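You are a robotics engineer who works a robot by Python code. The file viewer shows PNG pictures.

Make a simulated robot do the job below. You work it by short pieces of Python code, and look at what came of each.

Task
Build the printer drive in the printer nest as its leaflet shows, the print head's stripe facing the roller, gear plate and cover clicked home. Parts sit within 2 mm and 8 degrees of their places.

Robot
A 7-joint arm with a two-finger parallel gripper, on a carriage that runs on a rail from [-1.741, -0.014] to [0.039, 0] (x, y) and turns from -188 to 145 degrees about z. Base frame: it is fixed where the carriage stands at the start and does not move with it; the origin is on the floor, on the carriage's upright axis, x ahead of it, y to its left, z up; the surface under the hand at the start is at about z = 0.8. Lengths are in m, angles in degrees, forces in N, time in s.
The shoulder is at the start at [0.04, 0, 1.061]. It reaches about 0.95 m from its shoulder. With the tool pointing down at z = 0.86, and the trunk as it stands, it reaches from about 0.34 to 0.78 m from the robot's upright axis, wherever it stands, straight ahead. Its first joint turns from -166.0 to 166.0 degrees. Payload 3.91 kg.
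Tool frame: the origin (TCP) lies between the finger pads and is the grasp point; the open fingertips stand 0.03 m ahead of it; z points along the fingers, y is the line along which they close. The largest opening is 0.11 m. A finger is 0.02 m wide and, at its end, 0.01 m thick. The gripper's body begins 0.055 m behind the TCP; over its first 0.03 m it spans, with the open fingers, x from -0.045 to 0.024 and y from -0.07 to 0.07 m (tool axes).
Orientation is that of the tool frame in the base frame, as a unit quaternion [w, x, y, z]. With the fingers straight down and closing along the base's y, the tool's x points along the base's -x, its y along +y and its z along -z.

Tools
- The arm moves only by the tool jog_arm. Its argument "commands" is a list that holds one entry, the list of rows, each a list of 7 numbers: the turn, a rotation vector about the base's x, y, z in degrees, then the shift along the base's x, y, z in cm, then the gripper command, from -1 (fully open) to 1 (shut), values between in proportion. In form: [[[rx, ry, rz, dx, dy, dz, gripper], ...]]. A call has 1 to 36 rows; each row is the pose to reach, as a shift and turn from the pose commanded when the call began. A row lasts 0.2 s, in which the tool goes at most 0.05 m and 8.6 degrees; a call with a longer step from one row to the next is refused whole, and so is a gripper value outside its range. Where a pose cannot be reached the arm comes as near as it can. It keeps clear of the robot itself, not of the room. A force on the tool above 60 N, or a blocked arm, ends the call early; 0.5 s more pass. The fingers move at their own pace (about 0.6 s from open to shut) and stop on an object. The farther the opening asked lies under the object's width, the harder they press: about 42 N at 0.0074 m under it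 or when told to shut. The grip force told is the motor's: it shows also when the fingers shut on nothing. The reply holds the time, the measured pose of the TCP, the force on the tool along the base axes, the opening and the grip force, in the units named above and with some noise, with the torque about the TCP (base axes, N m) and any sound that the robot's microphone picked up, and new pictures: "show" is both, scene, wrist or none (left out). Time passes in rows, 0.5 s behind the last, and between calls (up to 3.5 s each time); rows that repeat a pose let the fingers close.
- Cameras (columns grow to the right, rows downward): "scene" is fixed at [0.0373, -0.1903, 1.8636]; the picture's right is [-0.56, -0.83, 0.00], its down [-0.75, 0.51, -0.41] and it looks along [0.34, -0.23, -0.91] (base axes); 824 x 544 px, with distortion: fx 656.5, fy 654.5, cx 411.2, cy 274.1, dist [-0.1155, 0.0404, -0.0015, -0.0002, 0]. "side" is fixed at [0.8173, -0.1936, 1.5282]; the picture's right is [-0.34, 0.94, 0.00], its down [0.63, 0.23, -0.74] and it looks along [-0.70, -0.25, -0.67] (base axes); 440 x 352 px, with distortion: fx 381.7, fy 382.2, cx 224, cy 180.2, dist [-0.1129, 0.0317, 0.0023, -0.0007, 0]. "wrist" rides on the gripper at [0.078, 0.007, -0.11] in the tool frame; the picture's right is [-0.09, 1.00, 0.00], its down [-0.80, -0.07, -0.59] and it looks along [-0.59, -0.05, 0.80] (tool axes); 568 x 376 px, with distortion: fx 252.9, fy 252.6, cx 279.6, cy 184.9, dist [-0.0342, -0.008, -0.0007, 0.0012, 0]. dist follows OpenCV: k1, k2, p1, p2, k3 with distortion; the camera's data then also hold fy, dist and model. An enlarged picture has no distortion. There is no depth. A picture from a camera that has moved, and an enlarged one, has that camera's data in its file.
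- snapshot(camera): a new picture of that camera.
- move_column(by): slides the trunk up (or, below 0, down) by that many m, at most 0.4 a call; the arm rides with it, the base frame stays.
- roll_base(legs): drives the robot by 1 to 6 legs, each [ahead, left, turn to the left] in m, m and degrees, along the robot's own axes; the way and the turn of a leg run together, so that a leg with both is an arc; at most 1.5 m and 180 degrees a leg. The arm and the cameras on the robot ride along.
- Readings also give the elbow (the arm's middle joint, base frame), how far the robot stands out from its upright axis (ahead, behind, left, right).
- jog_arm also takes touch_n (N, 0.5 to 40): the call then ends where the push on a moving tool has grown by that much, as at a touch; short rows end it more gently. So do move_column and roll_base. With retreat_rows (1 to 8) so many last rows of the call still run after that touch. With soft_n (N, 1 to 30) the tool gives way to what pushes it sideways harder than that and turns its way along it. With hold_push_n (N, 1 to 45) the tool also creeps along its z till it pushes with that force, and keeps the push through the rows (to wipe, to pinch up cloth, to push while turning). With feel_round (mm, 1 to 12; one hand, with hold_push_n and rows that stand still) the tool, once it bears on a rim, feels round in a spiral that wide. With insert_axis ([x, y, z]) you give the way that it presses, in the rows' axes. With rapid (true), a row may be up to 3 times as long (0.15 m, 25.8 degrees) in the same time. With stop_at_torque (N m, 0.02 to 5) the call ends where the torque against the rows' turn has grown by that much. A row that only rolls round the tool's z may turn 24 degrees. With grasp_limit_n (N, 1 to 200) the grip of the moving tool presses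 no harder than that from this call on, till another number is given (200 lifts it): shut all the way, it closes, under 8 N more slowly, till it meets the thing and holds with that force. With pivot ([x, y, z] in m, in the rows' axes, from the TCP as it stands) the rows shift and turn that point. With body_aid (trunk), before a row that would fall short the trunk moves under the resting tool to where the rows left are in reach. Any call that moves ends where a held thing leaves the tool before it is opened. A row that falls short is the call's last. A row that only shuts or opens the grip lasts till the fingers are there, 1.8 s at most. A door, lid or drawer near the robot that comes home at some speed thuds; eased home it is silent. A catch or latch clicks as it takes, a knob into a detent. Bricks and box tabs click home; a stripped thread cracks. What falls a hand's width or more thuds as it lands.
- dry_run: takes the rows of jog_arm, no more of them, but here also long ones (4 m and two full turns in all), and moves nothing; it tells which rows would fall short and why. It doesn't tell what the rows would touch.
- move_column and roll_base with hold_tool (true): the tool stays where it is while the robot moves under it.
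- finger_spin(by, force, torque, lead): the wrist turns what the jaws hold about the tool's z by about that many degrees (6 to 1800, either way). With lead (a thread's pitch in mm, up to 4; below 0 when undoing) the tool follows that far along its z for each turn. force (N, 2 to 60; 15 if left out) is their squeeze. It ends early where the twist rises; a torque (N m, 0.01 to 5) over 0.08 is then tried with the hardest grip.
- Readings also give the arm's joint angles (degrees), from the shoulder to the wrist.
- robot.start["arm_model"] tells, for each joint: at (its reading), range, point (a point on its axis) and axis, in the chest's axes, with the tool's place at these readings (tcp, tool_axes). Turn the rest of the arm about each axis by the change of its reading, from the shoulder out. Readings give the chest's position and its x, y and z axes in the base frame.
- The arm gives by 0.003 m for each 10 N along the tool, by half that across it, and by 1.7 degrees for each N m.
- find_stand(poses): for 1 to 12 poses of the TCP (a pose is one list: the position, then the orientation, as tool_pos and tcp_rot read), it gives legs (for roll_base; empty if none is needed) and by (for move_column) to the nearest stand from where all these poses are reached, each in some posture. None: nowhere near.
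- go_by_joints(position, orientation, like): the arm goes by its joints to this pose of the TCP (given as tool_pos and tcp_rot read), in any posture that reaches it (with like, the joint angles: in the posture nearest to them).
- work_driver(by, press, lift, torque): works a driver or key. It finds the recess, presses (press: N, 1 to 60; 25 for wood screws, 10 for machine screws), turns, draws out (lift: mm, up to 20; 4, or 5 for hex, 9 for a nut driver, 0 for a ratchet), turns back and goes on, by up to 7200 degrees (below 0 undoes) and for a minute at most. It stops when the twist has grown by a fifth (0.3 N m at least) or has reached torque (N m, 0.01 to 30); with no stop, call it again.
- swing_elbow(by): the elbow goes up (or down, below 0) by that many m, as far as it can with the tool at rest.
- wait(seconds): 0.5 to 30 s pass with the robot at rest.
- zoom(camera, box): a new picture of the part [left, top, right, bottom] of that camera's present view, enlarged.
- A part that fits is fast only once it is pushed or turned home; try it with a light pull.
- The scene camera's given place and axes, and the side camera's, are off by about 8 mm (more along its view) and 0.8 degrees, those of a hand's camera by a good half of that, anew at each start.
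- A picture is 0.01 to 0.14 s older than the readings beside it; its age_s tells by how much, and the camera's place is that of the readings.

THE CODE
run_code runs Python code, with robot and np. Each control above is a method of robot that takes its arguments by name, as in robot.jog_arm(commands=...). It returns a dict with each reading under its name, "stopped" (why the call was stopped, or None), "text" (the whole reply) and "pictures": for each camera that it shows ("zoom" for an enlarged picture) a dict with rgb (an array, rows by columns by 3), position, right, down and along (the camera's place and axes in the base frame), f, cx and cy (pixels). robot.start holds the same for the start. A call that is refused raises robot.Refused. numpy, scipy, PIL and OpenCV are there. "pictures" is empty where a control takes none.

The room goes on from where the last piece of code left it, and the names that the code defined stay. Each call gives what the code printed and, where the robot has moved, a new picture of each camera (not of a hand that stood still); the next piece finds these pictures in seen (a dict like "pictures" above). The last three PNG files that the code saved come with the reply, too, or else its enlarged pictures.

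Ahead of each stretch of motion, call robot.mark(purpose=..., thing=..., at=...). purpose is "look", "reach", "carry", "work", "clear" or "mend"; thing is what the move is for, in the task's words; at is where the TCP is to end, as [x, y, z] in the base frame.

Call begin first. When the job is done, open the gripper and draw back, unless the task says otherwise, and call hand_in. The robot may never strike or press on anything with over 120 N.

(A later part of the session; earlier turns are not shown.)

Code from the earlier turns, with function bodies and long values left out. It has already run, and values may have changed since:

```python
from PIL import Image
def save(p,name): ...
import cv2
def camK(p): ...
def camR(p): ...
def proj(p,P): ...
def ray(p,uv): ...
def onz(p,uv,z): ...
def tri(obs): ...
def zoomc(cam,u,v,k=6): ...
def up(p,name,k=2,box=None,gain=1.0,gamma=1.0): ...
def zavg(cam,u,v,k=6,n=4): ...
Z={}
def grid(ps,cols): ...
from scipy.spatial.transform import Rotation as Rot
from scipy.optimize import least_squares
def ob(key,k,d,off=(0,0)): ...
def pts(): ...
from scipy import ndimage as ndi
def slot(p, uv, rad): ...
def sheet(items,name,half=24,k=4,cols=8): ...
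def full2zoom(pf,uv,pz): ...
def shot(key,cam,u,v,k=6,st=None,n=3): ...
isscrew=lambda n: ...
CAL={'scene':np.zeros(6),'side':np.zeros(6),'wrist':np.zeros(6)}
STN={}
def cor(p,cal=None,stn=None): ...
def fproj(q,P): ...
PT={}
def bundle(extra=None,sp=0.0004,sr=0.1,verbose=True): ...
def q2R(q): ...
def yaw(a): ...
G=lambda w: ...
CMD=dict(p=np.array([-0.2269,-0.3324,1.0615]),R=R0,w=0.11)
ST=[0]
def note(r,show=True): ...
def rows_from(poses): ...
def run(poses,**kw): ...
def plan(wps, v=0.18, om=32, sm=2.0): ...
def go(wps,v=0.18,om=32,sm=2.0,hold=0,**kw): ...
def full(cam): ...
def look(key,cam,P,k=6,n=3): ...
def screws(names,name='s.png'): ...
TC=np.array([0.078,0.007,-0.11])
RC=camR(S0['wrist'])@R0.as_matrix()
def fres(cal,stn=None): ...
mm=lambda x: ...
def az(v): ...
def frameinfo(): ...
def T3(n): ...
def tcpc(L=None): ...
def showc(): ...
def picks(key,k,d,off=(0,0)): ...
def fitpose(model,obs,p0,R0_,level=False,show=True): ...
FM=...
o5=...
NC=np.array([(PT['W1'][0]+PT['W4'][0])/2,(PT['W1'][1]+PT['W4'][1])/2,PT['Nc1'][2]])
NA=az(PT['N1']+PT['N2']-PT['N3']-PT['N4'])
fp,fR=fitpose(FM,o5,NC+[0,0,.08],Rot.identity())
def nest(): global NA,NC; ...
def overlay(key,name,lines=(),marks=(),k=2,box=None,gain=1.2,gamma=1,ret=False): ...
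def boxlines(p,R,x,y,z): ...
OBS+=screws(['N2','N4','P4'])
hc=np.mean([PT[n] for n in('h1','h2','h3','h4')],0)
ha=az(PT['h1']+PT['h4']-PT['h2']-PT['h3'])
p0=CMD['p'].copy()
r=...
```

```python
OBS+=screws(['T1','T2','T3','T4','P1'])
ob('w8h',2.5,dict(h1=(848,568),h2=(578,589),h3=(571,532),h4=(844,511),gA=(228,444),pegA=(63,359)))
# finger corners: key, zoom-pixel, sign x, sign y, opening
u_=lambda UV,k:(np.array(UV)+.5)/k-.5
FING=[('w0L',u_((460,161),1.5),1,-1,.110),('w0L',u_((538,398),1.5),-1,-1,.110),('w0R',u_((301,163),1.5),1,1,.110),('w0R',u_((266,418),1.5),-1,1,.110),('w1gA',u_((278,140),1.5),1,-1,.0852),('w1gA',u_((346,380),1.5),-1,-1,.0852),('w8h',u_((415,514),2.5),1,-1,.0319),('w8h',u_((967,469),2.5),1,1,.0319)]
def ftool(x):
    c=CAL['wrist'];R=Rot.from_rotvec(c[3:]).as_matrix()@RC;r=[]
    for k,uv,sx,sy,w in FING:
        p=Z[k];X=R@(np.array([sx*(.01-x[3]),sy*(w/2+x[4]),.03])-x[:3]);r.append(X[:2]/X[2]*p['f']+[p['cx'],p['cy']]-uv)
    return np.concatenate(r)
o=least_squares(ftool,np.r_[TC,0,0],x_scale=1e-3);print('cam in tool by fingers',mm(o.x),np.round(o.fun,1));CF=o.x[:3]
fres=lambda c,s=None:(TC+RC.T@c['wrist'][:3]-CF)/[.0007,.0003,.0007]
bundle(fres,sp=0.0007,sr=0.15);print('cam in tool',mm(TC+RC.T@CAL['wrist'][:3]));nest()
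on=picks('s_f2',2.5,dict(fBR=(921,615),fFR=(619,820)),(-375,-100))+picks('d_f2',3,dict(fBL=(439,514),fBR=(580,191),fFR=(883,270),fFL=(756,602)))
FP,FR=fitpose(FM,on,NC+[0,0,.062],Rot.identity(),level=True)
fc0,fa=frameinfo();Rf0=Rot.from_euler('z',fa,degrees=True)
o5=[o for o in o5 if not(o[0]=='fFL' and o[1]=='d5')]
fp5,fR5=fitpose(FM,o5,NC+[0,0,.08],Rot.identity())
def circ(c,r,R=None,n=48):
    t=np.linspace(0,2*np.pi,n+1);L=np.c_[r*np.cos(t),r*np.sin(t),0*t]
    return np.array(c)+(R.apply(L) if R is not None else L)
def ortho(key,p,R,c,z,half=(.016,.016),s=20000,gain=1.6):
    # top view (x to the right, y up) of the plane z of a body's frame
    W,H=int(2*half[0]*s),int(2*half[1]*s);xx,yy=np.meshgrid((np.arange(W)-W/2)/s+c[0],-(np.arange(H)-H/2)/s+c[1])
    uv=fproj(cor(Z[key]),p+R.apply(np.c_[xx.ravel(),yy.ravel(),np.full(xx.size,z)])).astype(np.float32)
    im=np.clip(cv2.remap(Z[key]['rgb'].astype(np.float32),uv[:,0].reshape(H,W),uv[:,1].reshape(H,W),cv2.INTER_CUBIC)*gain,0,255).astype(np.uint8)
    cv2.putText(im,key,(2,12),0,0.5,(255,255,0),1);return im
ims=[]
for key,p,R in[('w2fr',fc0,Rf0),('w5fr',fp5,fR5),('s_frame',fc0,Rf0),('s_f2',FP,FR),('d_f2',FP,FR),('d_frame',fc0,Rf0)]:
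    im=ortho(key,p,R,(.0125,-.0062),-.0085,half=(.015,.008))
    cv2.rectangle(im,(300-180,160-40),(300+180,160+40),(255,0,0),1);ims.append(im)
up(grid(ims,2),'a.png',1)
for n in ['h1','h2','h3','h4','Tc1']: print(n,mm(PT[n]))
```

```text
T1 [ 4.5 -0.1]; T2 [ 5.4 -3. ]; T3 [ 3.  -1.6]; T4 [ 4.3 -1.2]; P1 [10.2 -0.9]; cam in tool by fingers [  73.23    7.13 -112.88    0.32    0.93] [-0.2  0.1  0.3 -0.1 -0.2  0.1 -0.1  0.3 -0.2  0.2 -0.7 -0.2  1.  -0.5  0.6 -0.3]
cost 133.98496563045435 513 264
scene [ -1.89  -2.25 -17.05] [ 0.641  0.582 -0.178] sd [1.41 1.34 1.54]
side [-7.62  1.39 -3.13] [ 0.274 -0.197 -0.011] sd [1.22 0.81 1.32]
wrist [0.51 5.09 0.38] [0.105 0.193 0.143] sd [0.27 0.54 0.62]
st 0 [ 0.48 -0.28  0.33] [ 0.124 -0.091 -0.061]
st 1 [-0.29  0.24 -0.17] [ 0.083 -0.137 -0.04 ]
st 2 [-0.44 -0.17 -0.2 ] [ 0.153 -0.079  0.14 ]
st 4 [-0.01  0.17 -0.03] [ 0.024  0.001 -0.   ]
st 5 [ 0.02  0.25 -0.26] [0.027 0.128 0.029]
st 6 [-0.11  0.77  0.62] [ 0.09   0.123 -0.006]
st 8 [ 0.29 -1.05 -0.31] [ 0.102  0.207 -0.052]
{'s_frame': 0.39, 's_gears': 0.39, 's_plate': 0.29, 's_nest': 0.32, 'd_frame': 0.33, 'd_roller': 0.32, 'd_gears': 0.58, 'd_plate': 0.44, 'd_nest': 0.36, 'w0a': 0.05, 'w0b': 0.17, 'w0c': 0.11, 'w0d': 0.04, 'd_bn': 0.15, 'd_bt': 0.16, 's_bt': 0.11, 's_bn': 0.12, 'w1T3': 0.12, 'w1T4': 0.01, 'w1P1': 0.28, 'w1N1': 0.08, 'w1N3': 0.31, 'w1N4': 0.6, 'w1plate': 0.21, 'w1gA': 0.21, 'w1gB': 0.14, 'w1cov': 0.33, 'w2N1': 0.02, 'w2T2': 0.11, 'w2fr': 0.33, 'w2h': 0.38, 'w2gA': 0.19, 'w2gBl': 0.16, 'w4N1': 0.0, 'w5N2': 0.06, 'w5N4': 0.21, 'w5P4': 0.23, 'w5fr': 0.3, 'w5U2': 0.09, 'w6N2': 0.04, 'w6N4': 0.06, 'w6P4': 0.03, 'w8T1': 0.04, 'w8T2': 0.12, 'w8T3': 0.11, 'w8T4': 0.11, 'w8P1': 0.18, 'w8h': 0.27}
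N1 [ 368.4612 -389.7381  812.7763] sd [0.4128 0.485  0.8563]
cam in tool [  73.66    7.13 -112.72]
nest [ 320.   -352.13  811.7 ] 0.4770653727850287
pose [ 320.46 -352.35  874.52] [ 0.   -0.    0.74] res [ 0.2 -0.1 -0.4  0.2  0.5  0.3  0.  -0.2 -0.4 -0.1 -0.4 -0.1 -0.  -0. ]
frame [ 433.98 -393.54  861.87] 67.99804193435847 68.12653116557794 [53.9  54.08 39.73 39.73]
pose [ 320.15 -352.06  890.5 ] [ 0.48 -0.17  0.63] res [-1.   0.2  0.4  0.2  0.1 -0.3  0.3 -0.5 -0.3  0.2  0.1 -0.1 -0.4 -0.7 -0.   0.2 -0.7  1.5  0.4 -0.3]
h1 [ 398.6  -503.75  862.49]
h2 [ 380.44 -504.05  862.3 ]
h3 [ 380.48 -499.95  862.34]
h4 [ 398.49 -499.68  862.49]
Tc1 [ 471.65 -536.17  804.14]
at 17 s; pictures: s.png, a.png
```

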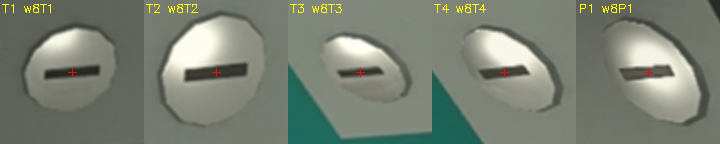

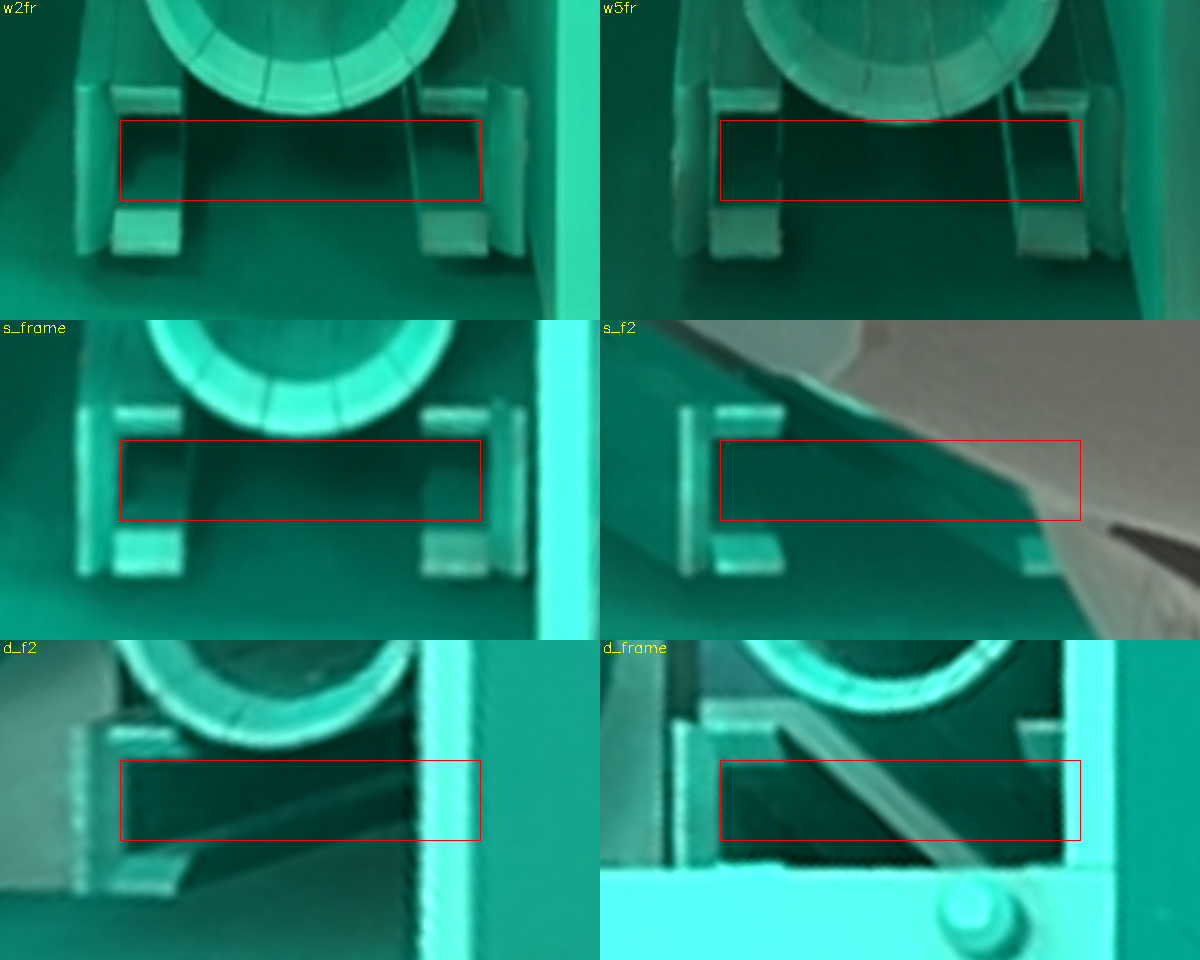

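```python
CH=np.array([.0125,-.00672,-.0082])
def toolv(show=True):
    q=cor(full('wrist'));c=CAL['wrist'];RCt=Rot.from_rotvec(c[3:]).as_matrix()@RC
    Rt=Rot.from_matrix(q['_R'].T@RCt)
    o=least_squares(ftool,np.r_[TC,0,0],x_scale=1e-3)
    p=q['position']-Rt.apply(o.x[:3])
    if show: print('   tool by vision',mm(p),'tip',mm(p+Rt.apply([0,0,.03])),'minus cmd',mm(p-CMD['p']),np.round((Rt*CMD['R'].inv()).as_rotvec(degrees=True),2))
    return p,Rt
tp,tR=toolv();tip=tp+tR.apply([0,0,.03])
hc=np.mean([PT[n] for n in('h1','h2','h3','h4')],0);print(mm(hc))
tg=CMD['p']+(hc-[0,0,.007]-tip)
r=go([(tg,None,0.025,0.04)]);showc()
r=run([(CMD['p'],CMD['R'],0.0)],grasp_limit_n=16);showc()
look('w10h','wrist',hc-[0,0,.012],4);up(Z['w10h'],'a.png',1.5)
```

```text
tool by vision [ 389.07 -502.85  902.58] tip [ 389.12 -502.8   872.58] minus cmd [-0.85 -0.55 -0.42] [ 0.11 -0.1  -0.17]
[ 389.5  -501.86  862.4 ]
st 9 t 18.9 pos [ 391.8 -502.7  886. ] cmd [ 390.3 -501.4  885.8] drot [ 0.08 -0.24 -0.1 ] F [-0.4, 0.2, 1.1] T [0.03, 0.01, 0.05] w 0.0246 0.0 stopped: None
    {"joints allow a turn about the tool's z of": [170.0, -240.0]}
   cam-derived tcp [ 390.65 -502.76  886.83] minus cmd [ 0.34 -1.4   1.01] [-0.04 -0.23 -0.17]
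st 10 t 19.7 pos [ 391.8 -502.7  886.1] cmd [ 390.3 -501.4  885.8] drot [ 0.   -0.16 -0.1 ] F [-0.3, -0.2, -0.8] T [0.0, 0.01, -0.01] w 0.0173 15.7 stopped: None
    {'mean force': [0.15, 0.34, -0.09], "joints allow a turn about the tool's z of": [170.0, -240.0]}
   cam-derived tcp [ 390.67 -502.77  886.84] minus cmd [ 0.36 -1.41  1.01] [-0.05 -0.24 -0.17]
at 20 s; pictures: scene, wrist, side, a.png
```

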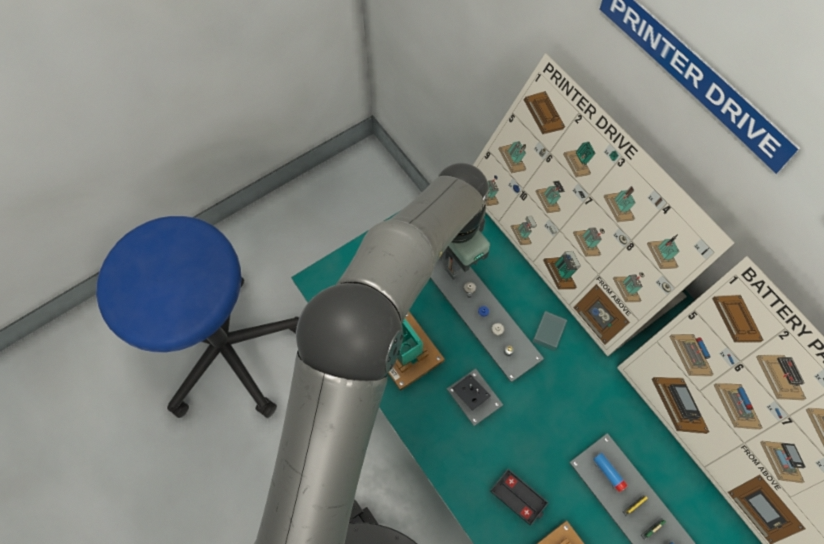

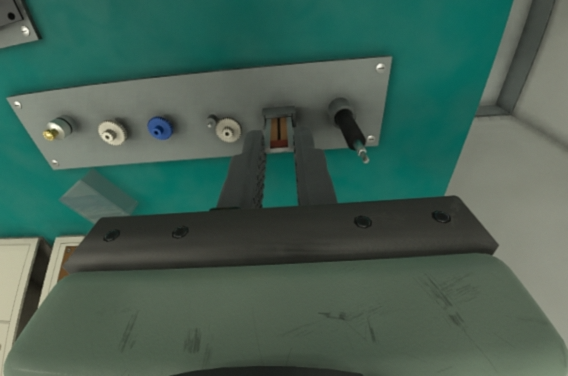

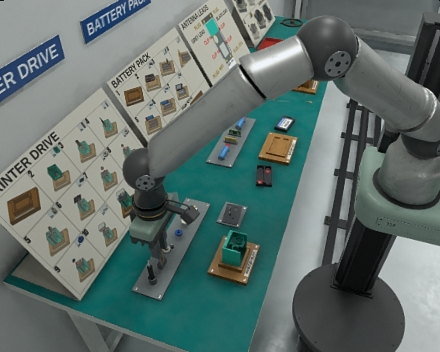

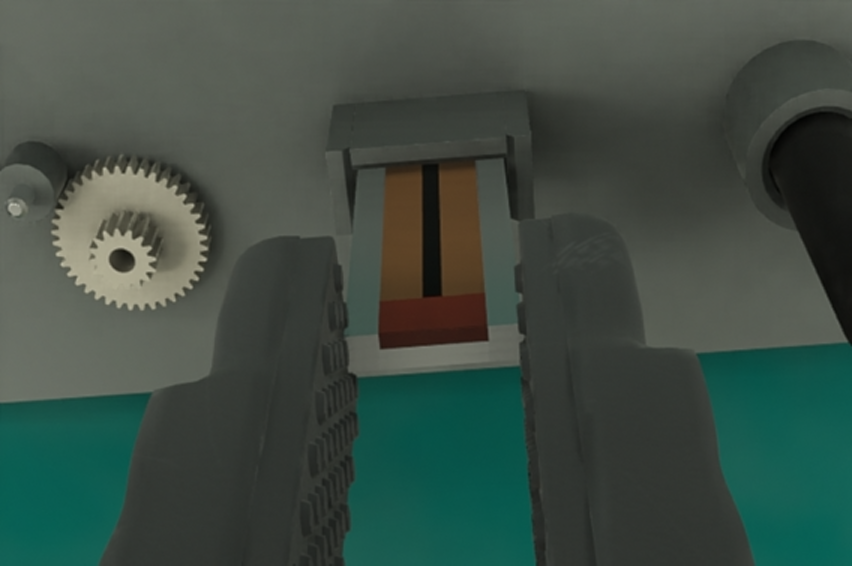

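```python
OBS+=screws(['T1','T2','T3','T4'])
def locate(extra=(),sp=0.0007,sr=0.15):
    st=ST[0];ob_=[(PT[n],k,uv,0.3 if isscrew(n) else 0.7) for n,k,uv in OBS if Z[k].get('st')==st and n in PT]+list(extra)
    def res(x):
        return np.concatenate([(fproj(cor(Z[k],None,{st:x}),X)[0]-uv)/s for X,k,uv,s in ob_]+[x/np.array([sp]*3+[np.radians(sr)]*3)])
    o=least_squares(res,np.zeros(6),x_scale=1e-3,loss='soft_l1',f_scale=2);STN[st]=o.x
    print('   station',st,mm(o.x[:3]),np.round(np.degrees(o.x[3:]),2),'res',np.round(o.fun[:-6],1))
    return toolv()
tp10,tR10=locate()
ch=FP+FR.apply(CH)
robot.mark(purpose='carry',thing='print head',at=[ch[0],ch[1],0.908])
p0=CMD['p'].copy()
r=go([(p0+[0,0,.03],None,None,0.06),((p0[0]-.012,p0[1]+.035,0.968),None,None),((ch[0],ch[1],0.970),yaw(0.7-90),None),((ch[0],ch[1],0.954),None,None,0.05)],v=0.15);showc()
new=screws(['N1','N2','N3','N4','P1','P4'])
look('w11h','wrist',ch+[0,0,.015],5);up(Z['w11h'],'a.png',2.5,gain=1.3)
look('d11','side',ch+[0,0,.015]);up(Z['d11'],'b.png',4,box=[120,60,340,300],gain=1.2)
```

```text
T1 [7.7 7.4]; T2 [8.9 6.5]; T3 [1.2 4.2]; T4 [1.2 3.9];    station 10 [-0.55  0.28 -1.15] [0.06 0.08 0.04] res [-0.7  0.1  0.4 -0.2  0.1  0.6  0.1 -0.4]
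   tool by vision [ 389.8  -501.71  885.35] tip [ 389.88 -501.7   855.35] minus cmd [-0.51 -0.34 -0.48] [ 0.02 -0.16 -0.13]
st 11 t 22.6 pos [ 333.8 -358.9  953.7] cmd [ 333.  -358.9  954. ] drot [0.08 0.08 0.11] F [0.7, 0.0, -0.6] T [0.01, -0.02, -0.01] w 0.0173 15.7 stopped: None
    {"joints allow a turn about the tool's z of": [190.0, -260.0]}
   cam-derived tcp [ 332.6  -359.05  954.29] minus cmd [-0.45 -0.14  0.29] [0.02 0.08 0.  ]
N1 [-0.4 -4.6]; N2 [-0.6 -6. ]; N3 [-1.  -5.3]; N4 [-0.  -6.7]; P1 [-1.5 -4.8]; P4 [-0.2 -5.8];
at 23 s; pictures: scene, wrist, side, s.png, a.png, b.png
```

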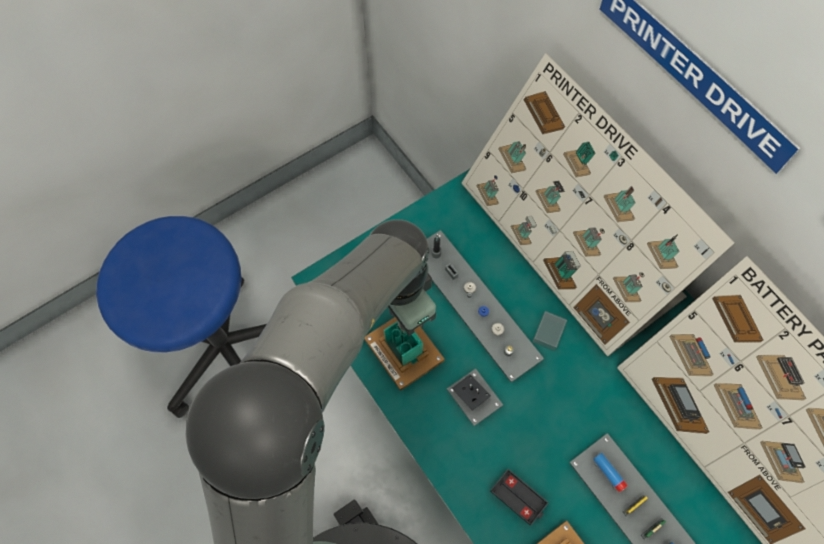

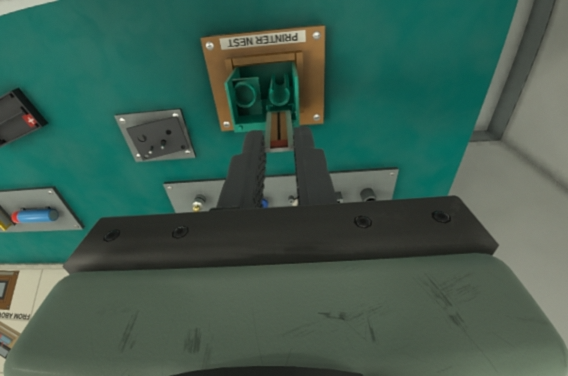

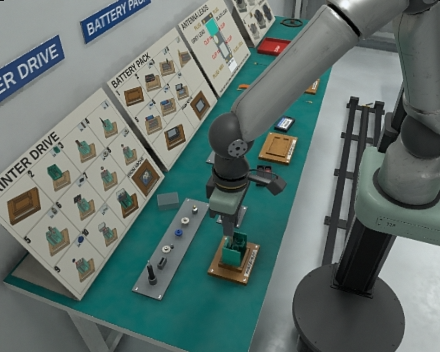

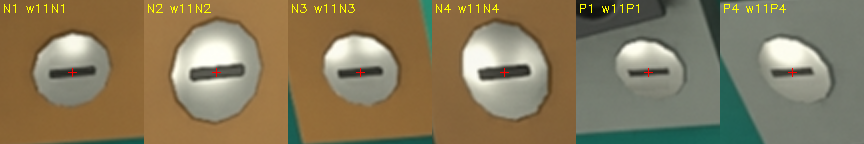

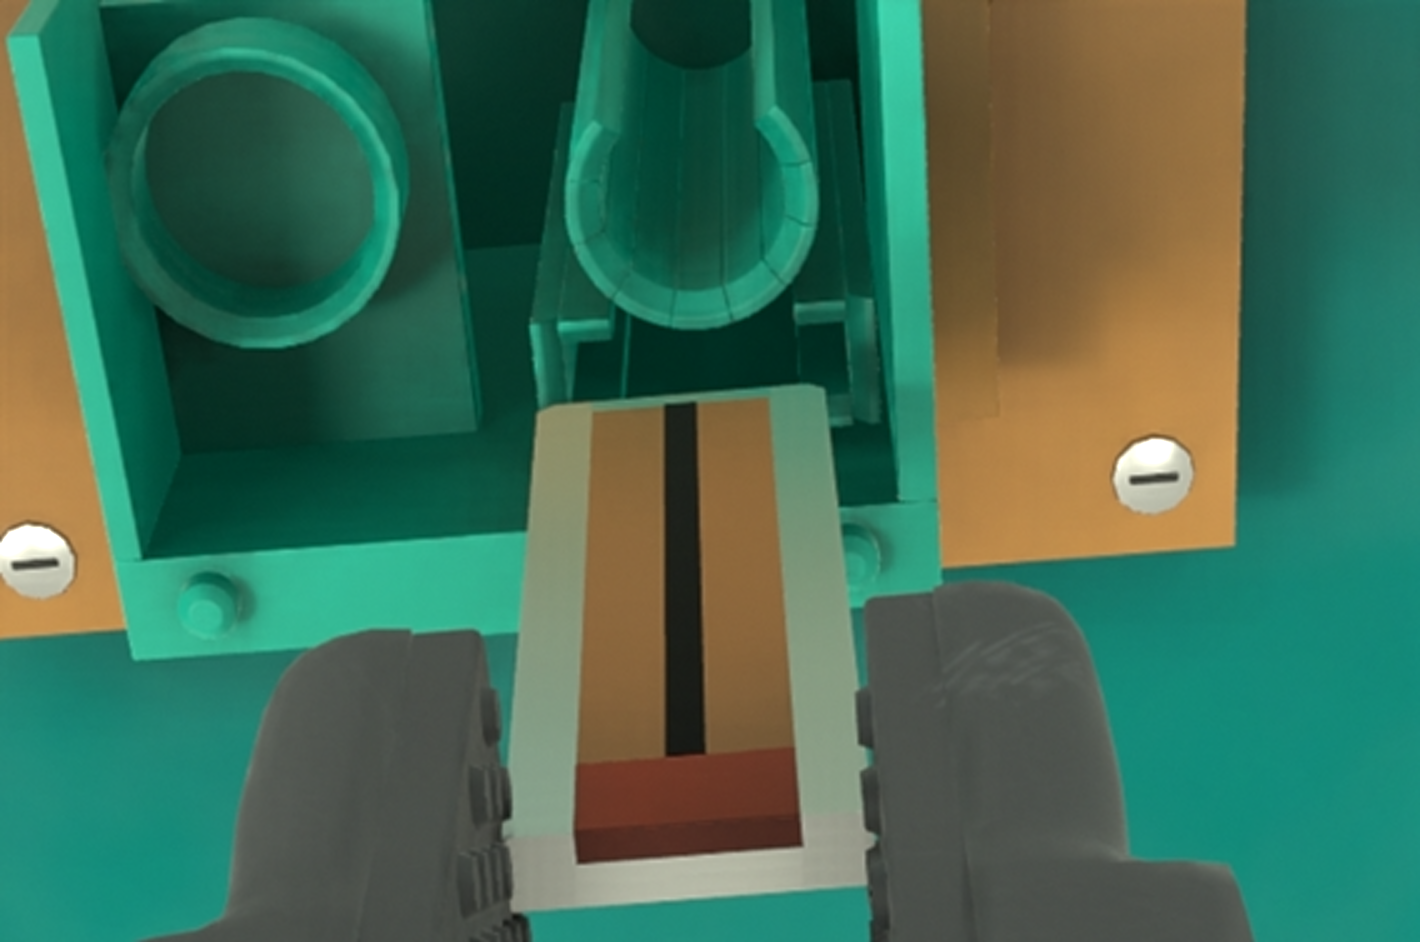

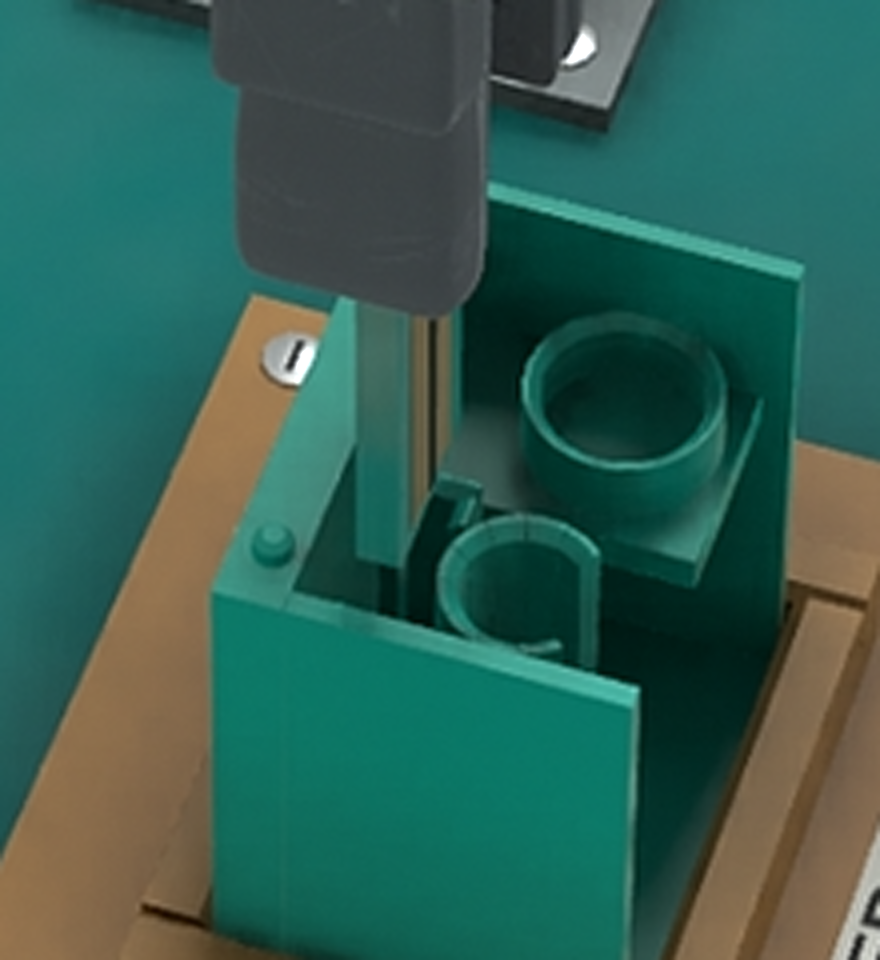

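```python
OBS+=new
tp,tR=locate()
on2=on+picks('w11h',2.5,dict(fFR=(7,39),fBR=(133,660)))
FP,FR=fitpose(FM,on2,NC+[0,0,.062],Rot.identity(),level=True)
HM={k:np.array(v)/1000 for k,v in dict(tBR=(-9,-2,0),tBL=(9,-2,0),tFR=(-9,2,0),tFL=(9,2,0),bFR=(-9,2,-56.3),bFL=(9,2,-56.3),bBL=(9,-2,-57.3),bFL2=(9,2,-57.3)).items()}
oh=picks('w11h',2.5,dict(tBR=(513,911),tBL=(867,885),tFR=(508,838),tFL=(862,810),bFR=(537,413),bFL=(825,389)))+picks('d11',4,dict(bBL=(357,556),bFL2=(406,567)),(-480,-240))
hp,hR=fitpose(HM,oh,tp-[0,0,.023],Rot.identity())
print('top in frame',mm(FR.inv().apply(hp-FP)),'bottom',mm(FR.inv().apply(hp+hR.apply([0,0,-.0583])-FP)))
L=boxlines(hp,hR,(-.009,.009),(-.002,.002),(0,-.0583))+boxlines(FP+FR.apply(CH),FR,(-.0112,.0112),(-.0042,.0042),(0,0))
up(grid([overlay('w11h','',L,k=3,box=[180,90,380,376],ret=True),overlay('d11','',L,k=5,box=[170,90,300,250],ret=True)],2),'a.png',1)
```

```text
station 11 [ 0.41 -1.45  0.67] [0.16 0.09 0.05] res [-0.7 -0.2  0.8  0.3  0.4 -0.  -0.8  0.4  1.7 -0.3 -1.  -0.1]
   tool by vision [ 332.66 -359.54  954.5 ] tip [ 332.57 -359.45  924.51] minus cmd [-0.39 -0.63  0.5 ] [0.17 0.18 0.05]
pose [ 320.57 -352.42  874.5 ] [-0.   -0.    0.64] res [ 0.1 -0.3 -0.6 -0.2  0.1  0.4 -0.1 -0.1 -0.5  0.2 -0.8  0.2 -1.1 -0.1 -0.  -0.  -0.   0. ]
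pose [ 332.41 -358.91  932.98] [0.17 0.75 0.44] res [-3.1  0.2  2.3 -0.4 -5.   0.3  2.7  0.1  0.  -0.2 -0.4 -0.1 -0.1  0.3 -1.9  0.5]
top in frame [11.76 -6.62 58.47] bottom [11.   -6.45  0.18]
at 23 s; pictures: a.png
```

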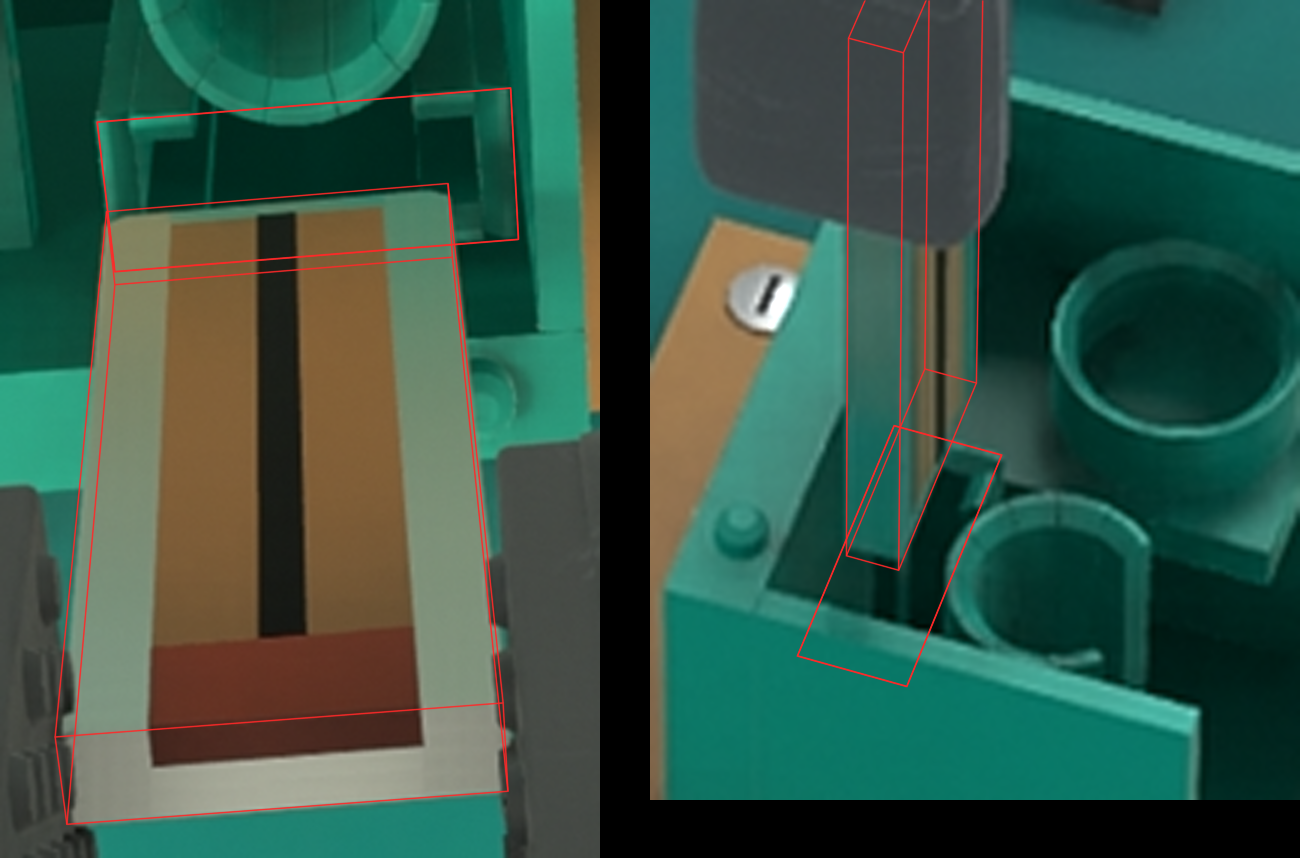

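```python
def corr(point,target,dR,tp):
    # commanded pose that turns the tool by dR and brings a held point to the target
    newtp=target+dR.apply(tp-point)
    return CMD['p']+(newtp-tp),dR*CMD['R']
hb=hp+hR.apply([0,0,-.0583]);ch=FP+FR.apply(CH)
p1,R1=corr(hb,np.array([ch[0],ch[1],hb[2]]),Rot.from_rotvec([-.15,-.65,.15],degrees=True),tp)
print(mm(p1-CMD['p']))
r=go([(p1+[0,0,-.003],R1,None,0.008),(p1+[0,0,-.047],None,None,0.024)],touch_n=4);showc()
look('w12h','wrist',ch+[0,0,.0],4);look('d12','side',ch+[0,0,.0]);up(grid([Z['w12h'],Z['d12']],2),'a.png',1.6,gain=1.3)
```

```text
[ 0.6  -0.05  0.01]
st 12 t 25.8 pos [ 334.9 -360.   906.7] cmd [ 333.6 -359.   907. ] drot [-0.01  0.32 -0.2 ] F [-0.1, 0.0, 0.0] T [0.0, -0.02, -0.02] w 0.0173 15.6 stopped: None
    {"joints allow a turn about the tool's z of": [190.0, -260.0]}
   cam-derived tcp [ 334.16 -358.99  907.88] minus cmd [ 0.51 -0.03  0.87] [-0.01  0.25 -0.19]
at 26 s; pictures: scene, wrist, side, a.png
```

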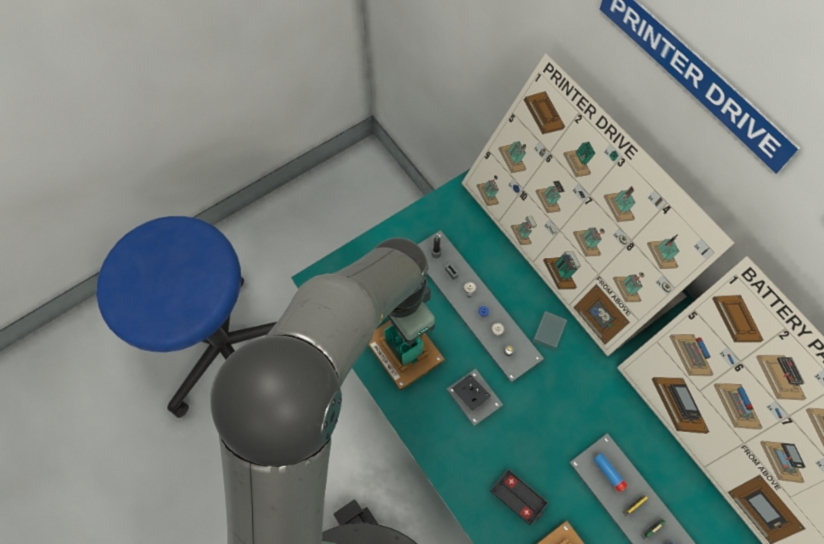

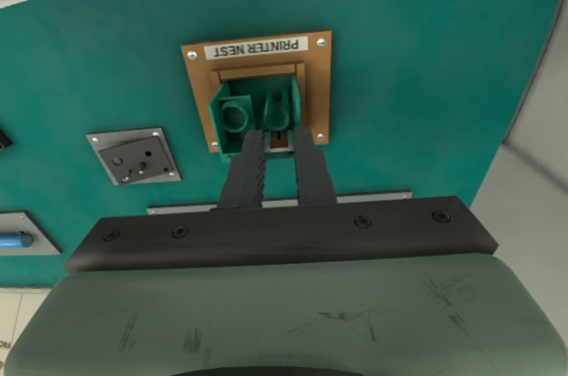

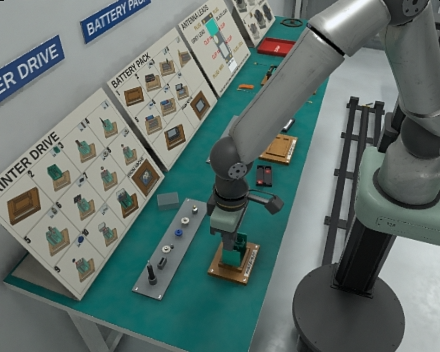

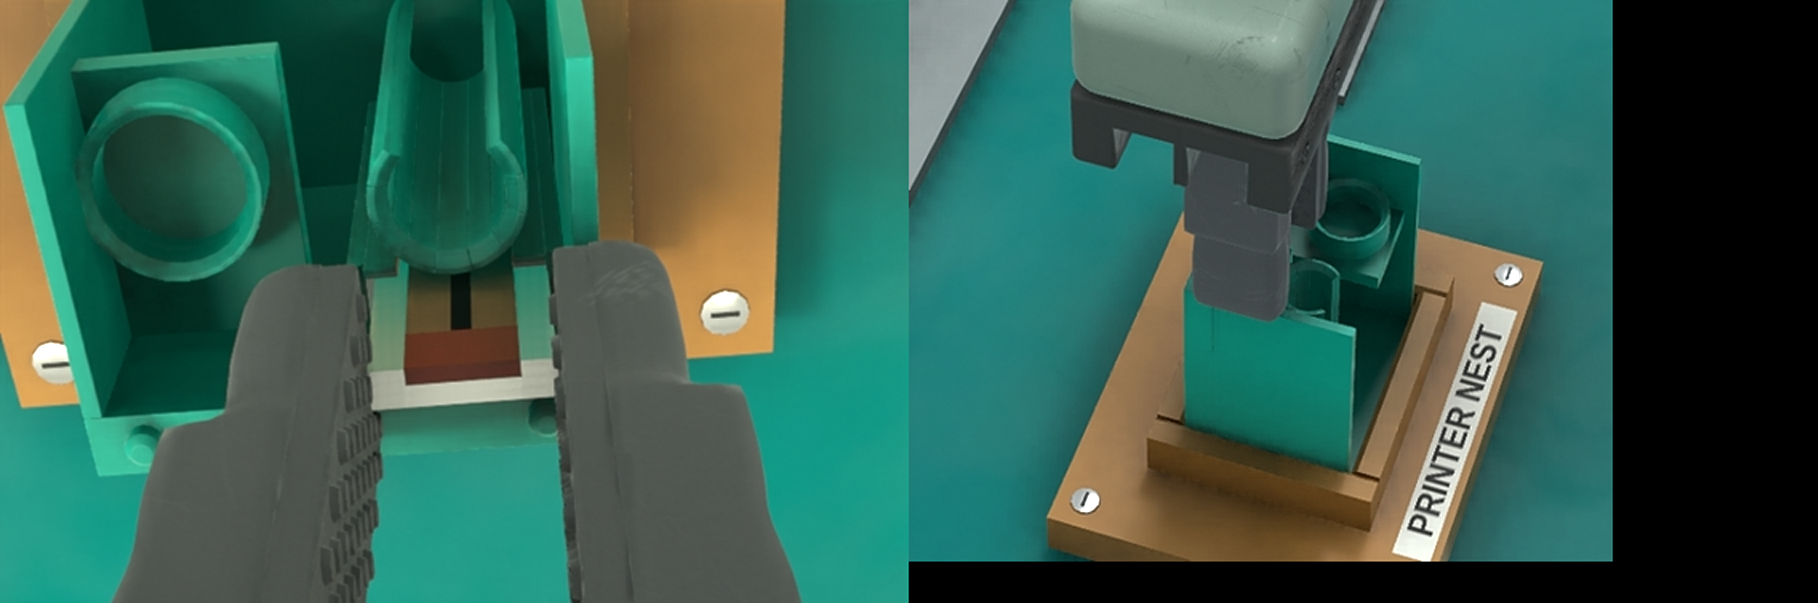

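```python
robot.mark(purpose='clear',thing='print head',at=list(CMD['p']))
r=run([(CMD['p'],CMD['R'],0.023)])
OBS+=screws(['N1','N2','N4','P1','P4']);tp,tR=locate()
look('w13h','wrist',FP+[0,0,-.005],4)
overlay('w13h','a.png',boxlines(FP+FR.apply([CH[0],CH[1],0]),FR,(-.009,.009),(-.002,.002),(-.0015,-.0015))+boxlines(FP,FR,(-.027,.027),(-.01987,.01987),(0,0)),k=2)
# roller outline
rt=PT['rtip'];print(mm(rt))
L=[circ(rt*[1,1,0]+[0,0,z],r_) for z,r_ in[(rt[2],.0015),(rt[2]-.010,.0024),(rt[2]-.021,.0055),(PT['Tc1'][2]+.018,.0055)]]
up(grid([overlay('s_frame','',L,k=5,box=[490,50,600,220],ret=True),overlay('d_roller','',L,k=5,box=[120,90,230,260],ret=True)],2),'b.png',1)
```

```text
st 13 t 26.7 pos [ 334.6 -359.7  906.7] cmd [ 333.6 -359.   907. ] drot [-0.33 -0.   -0.2 ] F [-0.2, -0.4, -0.1] T [0.0, -0.01, -0.02] w 0.0224 0.0 stopped: None
    {'mean force': [-0.17, -0.19, 0.04], "joints allow a turn about the tool's z of": [190.0, -260.0]}
N1 [-4.1  8.1]; N2 [-5.8 13.3]; N4 [ 0.3 10.6]; P1 [-0.8  4.6]; P4 [3.7 4. ];    station 13 [1.15 0.64 0.77] [0.22 0.17 0.07] res [-2.9  0.8  0.8 -0.9  0.3 -0.   1.5 -0.5 -0.7  0.7]
   tool by vision [ 333.41 -358.91  907.1 ] tip [ 333.76 -359.08  877.1 ] minus cmd [-0.24  0.05  0.09] [-0.18 -0.01 -0.1 ]
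[ 436.55 -501.45  883.26]
at 27 s; pictures: scene, wrist, side, s.png, a.png, b.png
```

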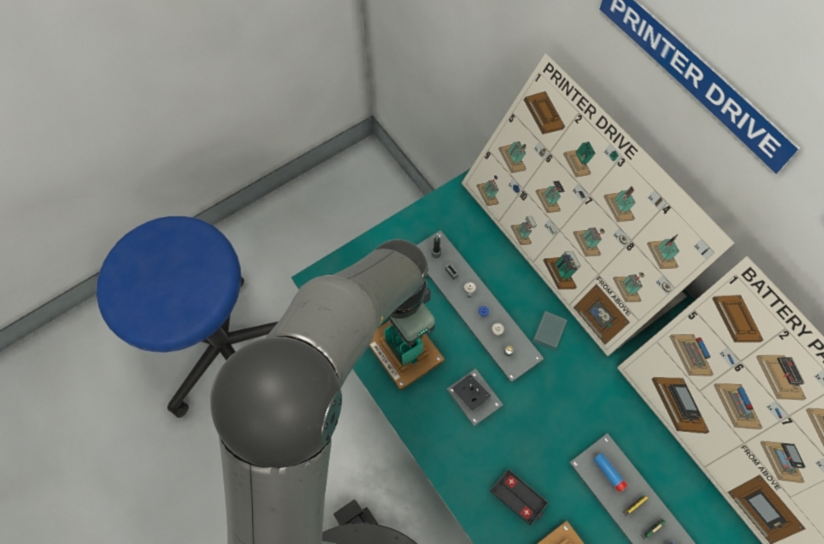

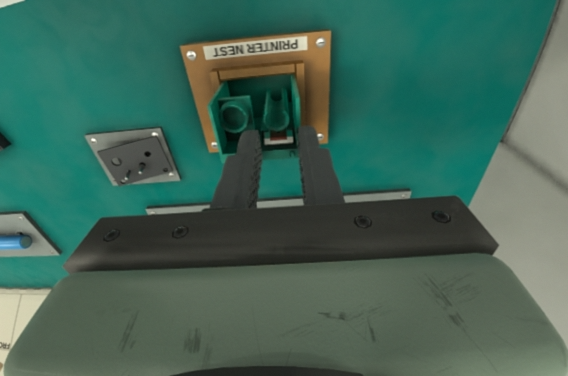

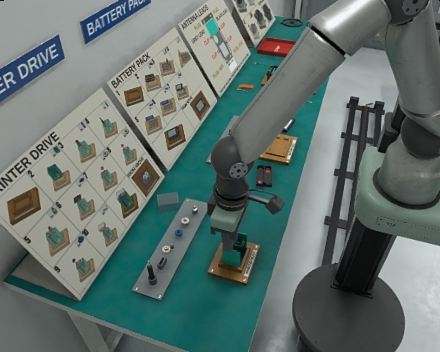

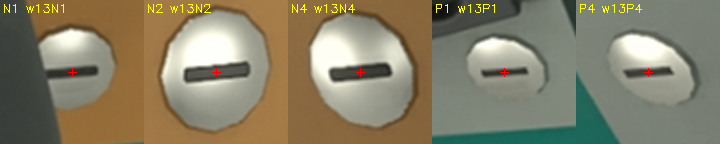

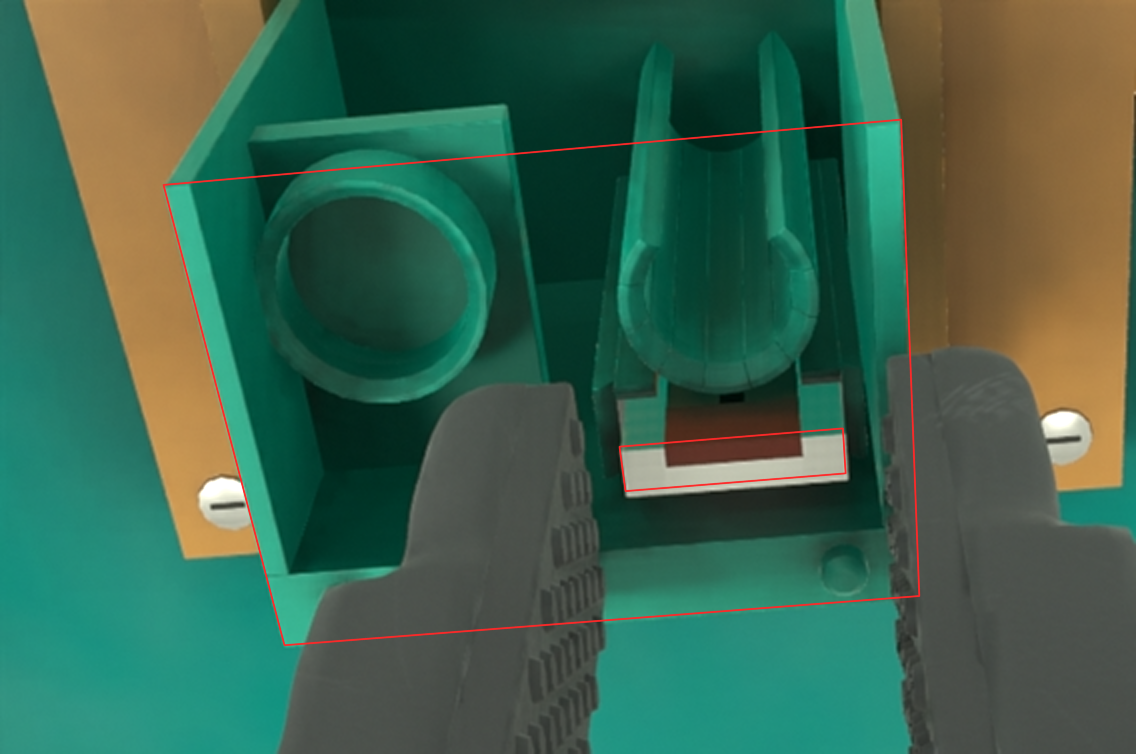

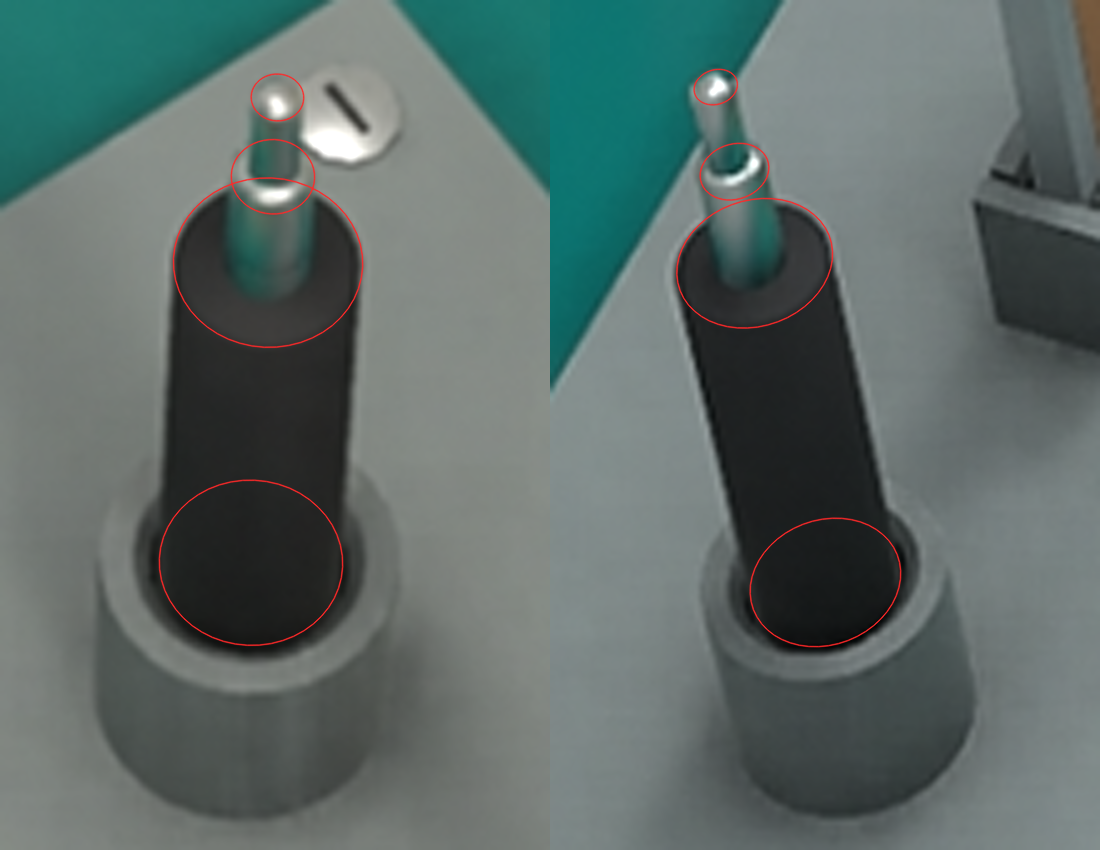

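```python
OBS=[o for o in OBS if o[1]!='w13N1']
tg=np.array([rt[0]+.0006,rt[1]+.0002,0.8955])
robot.mark(purpose='reach',thing='roller',at=list(tg))
p0=CMD['p'].copy()
r=go([(p0+[0,0,.022],None,None,0.08),((tg[0],tg[1],0.935),yaw(0.7-90),0.018),(tg,None,None,0.06)]);showc()
OBS+=screws(['T1','T2','T3','T4']);tp,tR=locate()
look('w14r','wrist',rt-[0,0,.025],5)
overlay('w14r','a.png',[circ(rt*[1,1,0]+[0,0,z],r_) for z,r_ in[(rt[2],.0015),(rt[2]-.021,.0055)]],marks=[tp+tR.apply([0,0,.03]),tp+tR.apply([0,0,.012])],k=2,gain=1.6)
```

```text
st 14 t 29.5 pos [ 437.6 -501.6  894.5] cmd [ 437.2 -501.2  895.5] drot [ 0.08 -0.08  0.11] F [-0.7, 0.2, 0.3] T [0.01, 0.03, 0.03] w 0.0195 0.0 stopped: None
    {"joints allow a turn about the tool's z of": [160.0, -240.0]}
   cam-derived tcp [ 437.16 -501.74  895.84] minus cmd [ 0.   -0.49  0.34] [ 0.18 -0.18  0.04]
T1 [13.8  1.6]; T2 [1.  1.9]; T3 [ 0.5 -0.8]; code7:13: RuntimeWarning: invalid value encountered in divide
  return np.array([(w*xx).sum(),(w*yy).sum()])/w.sum()
T4 [nan nan]; Traceback (most recent call last):
  File "code27", line 7, in <module>
    OBS+=screws(['T1','T2','T3','T4']);tp,tR=locate()
                                             ~~~~~~^^
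  File "code23", line 7, in locate
    o=least_squares(res,np.zeros(6),x_scale=1e-3,loss='soft_l1',f_scale=2);STN[st]=o.x
ValueError: Residuals are not finite in the initial point.
at 29 s; pictures: scene, wrist, side, s.png
```

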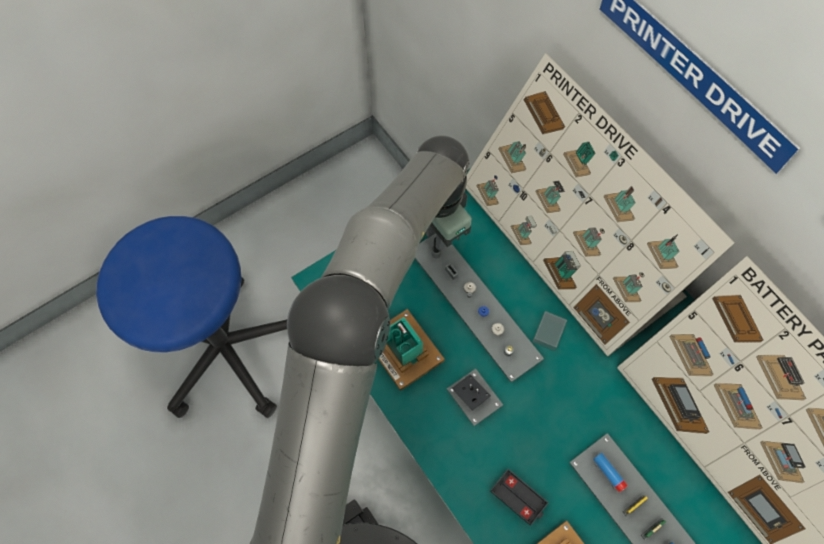

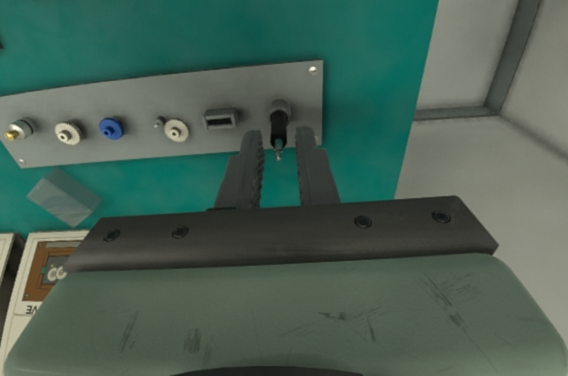

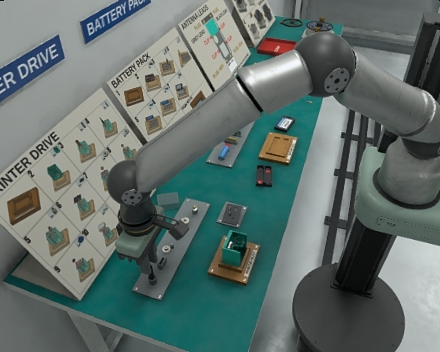

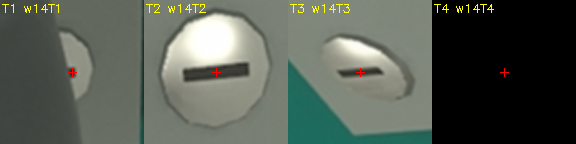

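```python
OBS=[o for o in OBS if not o[1].startswith('w14')]
def auto(extra=()):
    global OBS
    OBS=[o for o in OBS if not (isscrew(o[0]) and Z[o[1]].get('st')==ST[0])]
    f=cor(full('wrist'));used=[]
    for n in ['N1','N2','N3','N4','T1','T2','T3','T4','P1','P4','U1','U2']:
        X=f['_R']@(PT[n]-f['position'])
        if X[2]<0.02 or abs(X[0]/X[2])>1.3 or abs(X[1]/X[2])>1: continue
        uv=proj(f,PT[n])[0]
        if not(8<uv[0]<560 and 8<uv[1]<230): continue
        key='w%d%s'%(ST[0],n);p=shot(key,'wrist',uv[0],uv[1],6,ST[0],2);q=cor(p)
        uv=fproj(q,PT[n])[0];rad=0.0035*p['f']/X[2]
        if not(rad<uv[0]<568-rad and rad<uv[1]<376-rad): continue
        s=slot(p,uv,rad)
        if not np.all(np.isfinite(s)): continue
        g=p['rgb'].mean(2);smp=lambda d:ndi.map_coordinates(g,(fproj(q,PT[n]+np.array(d))-uv+s).T[::-1],order=1)
        dark=smp([[x,0,0] for x in(-.0018,0,.0018)]);br=smp([[.003,0,-.0005],[-.003,0,-.0005]]+[[x,y,-.0003] for x in(-.002,0,.002) for y in(-.0013,.0013)])
        if br.min()>1.2*dark.max() and br.min()>90: OBS.append((n,key,s));used.append(n)
        p['rgb']=None
    print('   screws',used)
    return locate(extra)
tp,tR=auto()
look('w14r','wrist',rt-[0,0,.025],5)
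overlay('w14r','a.png',[circ(rt*[1,1,0]+[0,0,z],r_) for z,r_ in[(rt[2],.0015),(rt[2]-.021,.0055)]],marks=[tp+tR.apply([0,0,.03]),tp+tR.apply([0,0,.012])],k=2,gain=1.6)
```

```text
screws ['T2', 'T3']
   station 14 [-0.06  0.14 -0.01] [0.02 0.03 0.07] res [-0. -0.  0.  0.]
   tool by vision [ 436.9  -500.9   895.55] tip [ 436.97 -500.8   865.55] minus cmd [-0.26  0.34  0.05] [ 0.2  -0.15  0.11]
at 29 s; pictures: a.png
```

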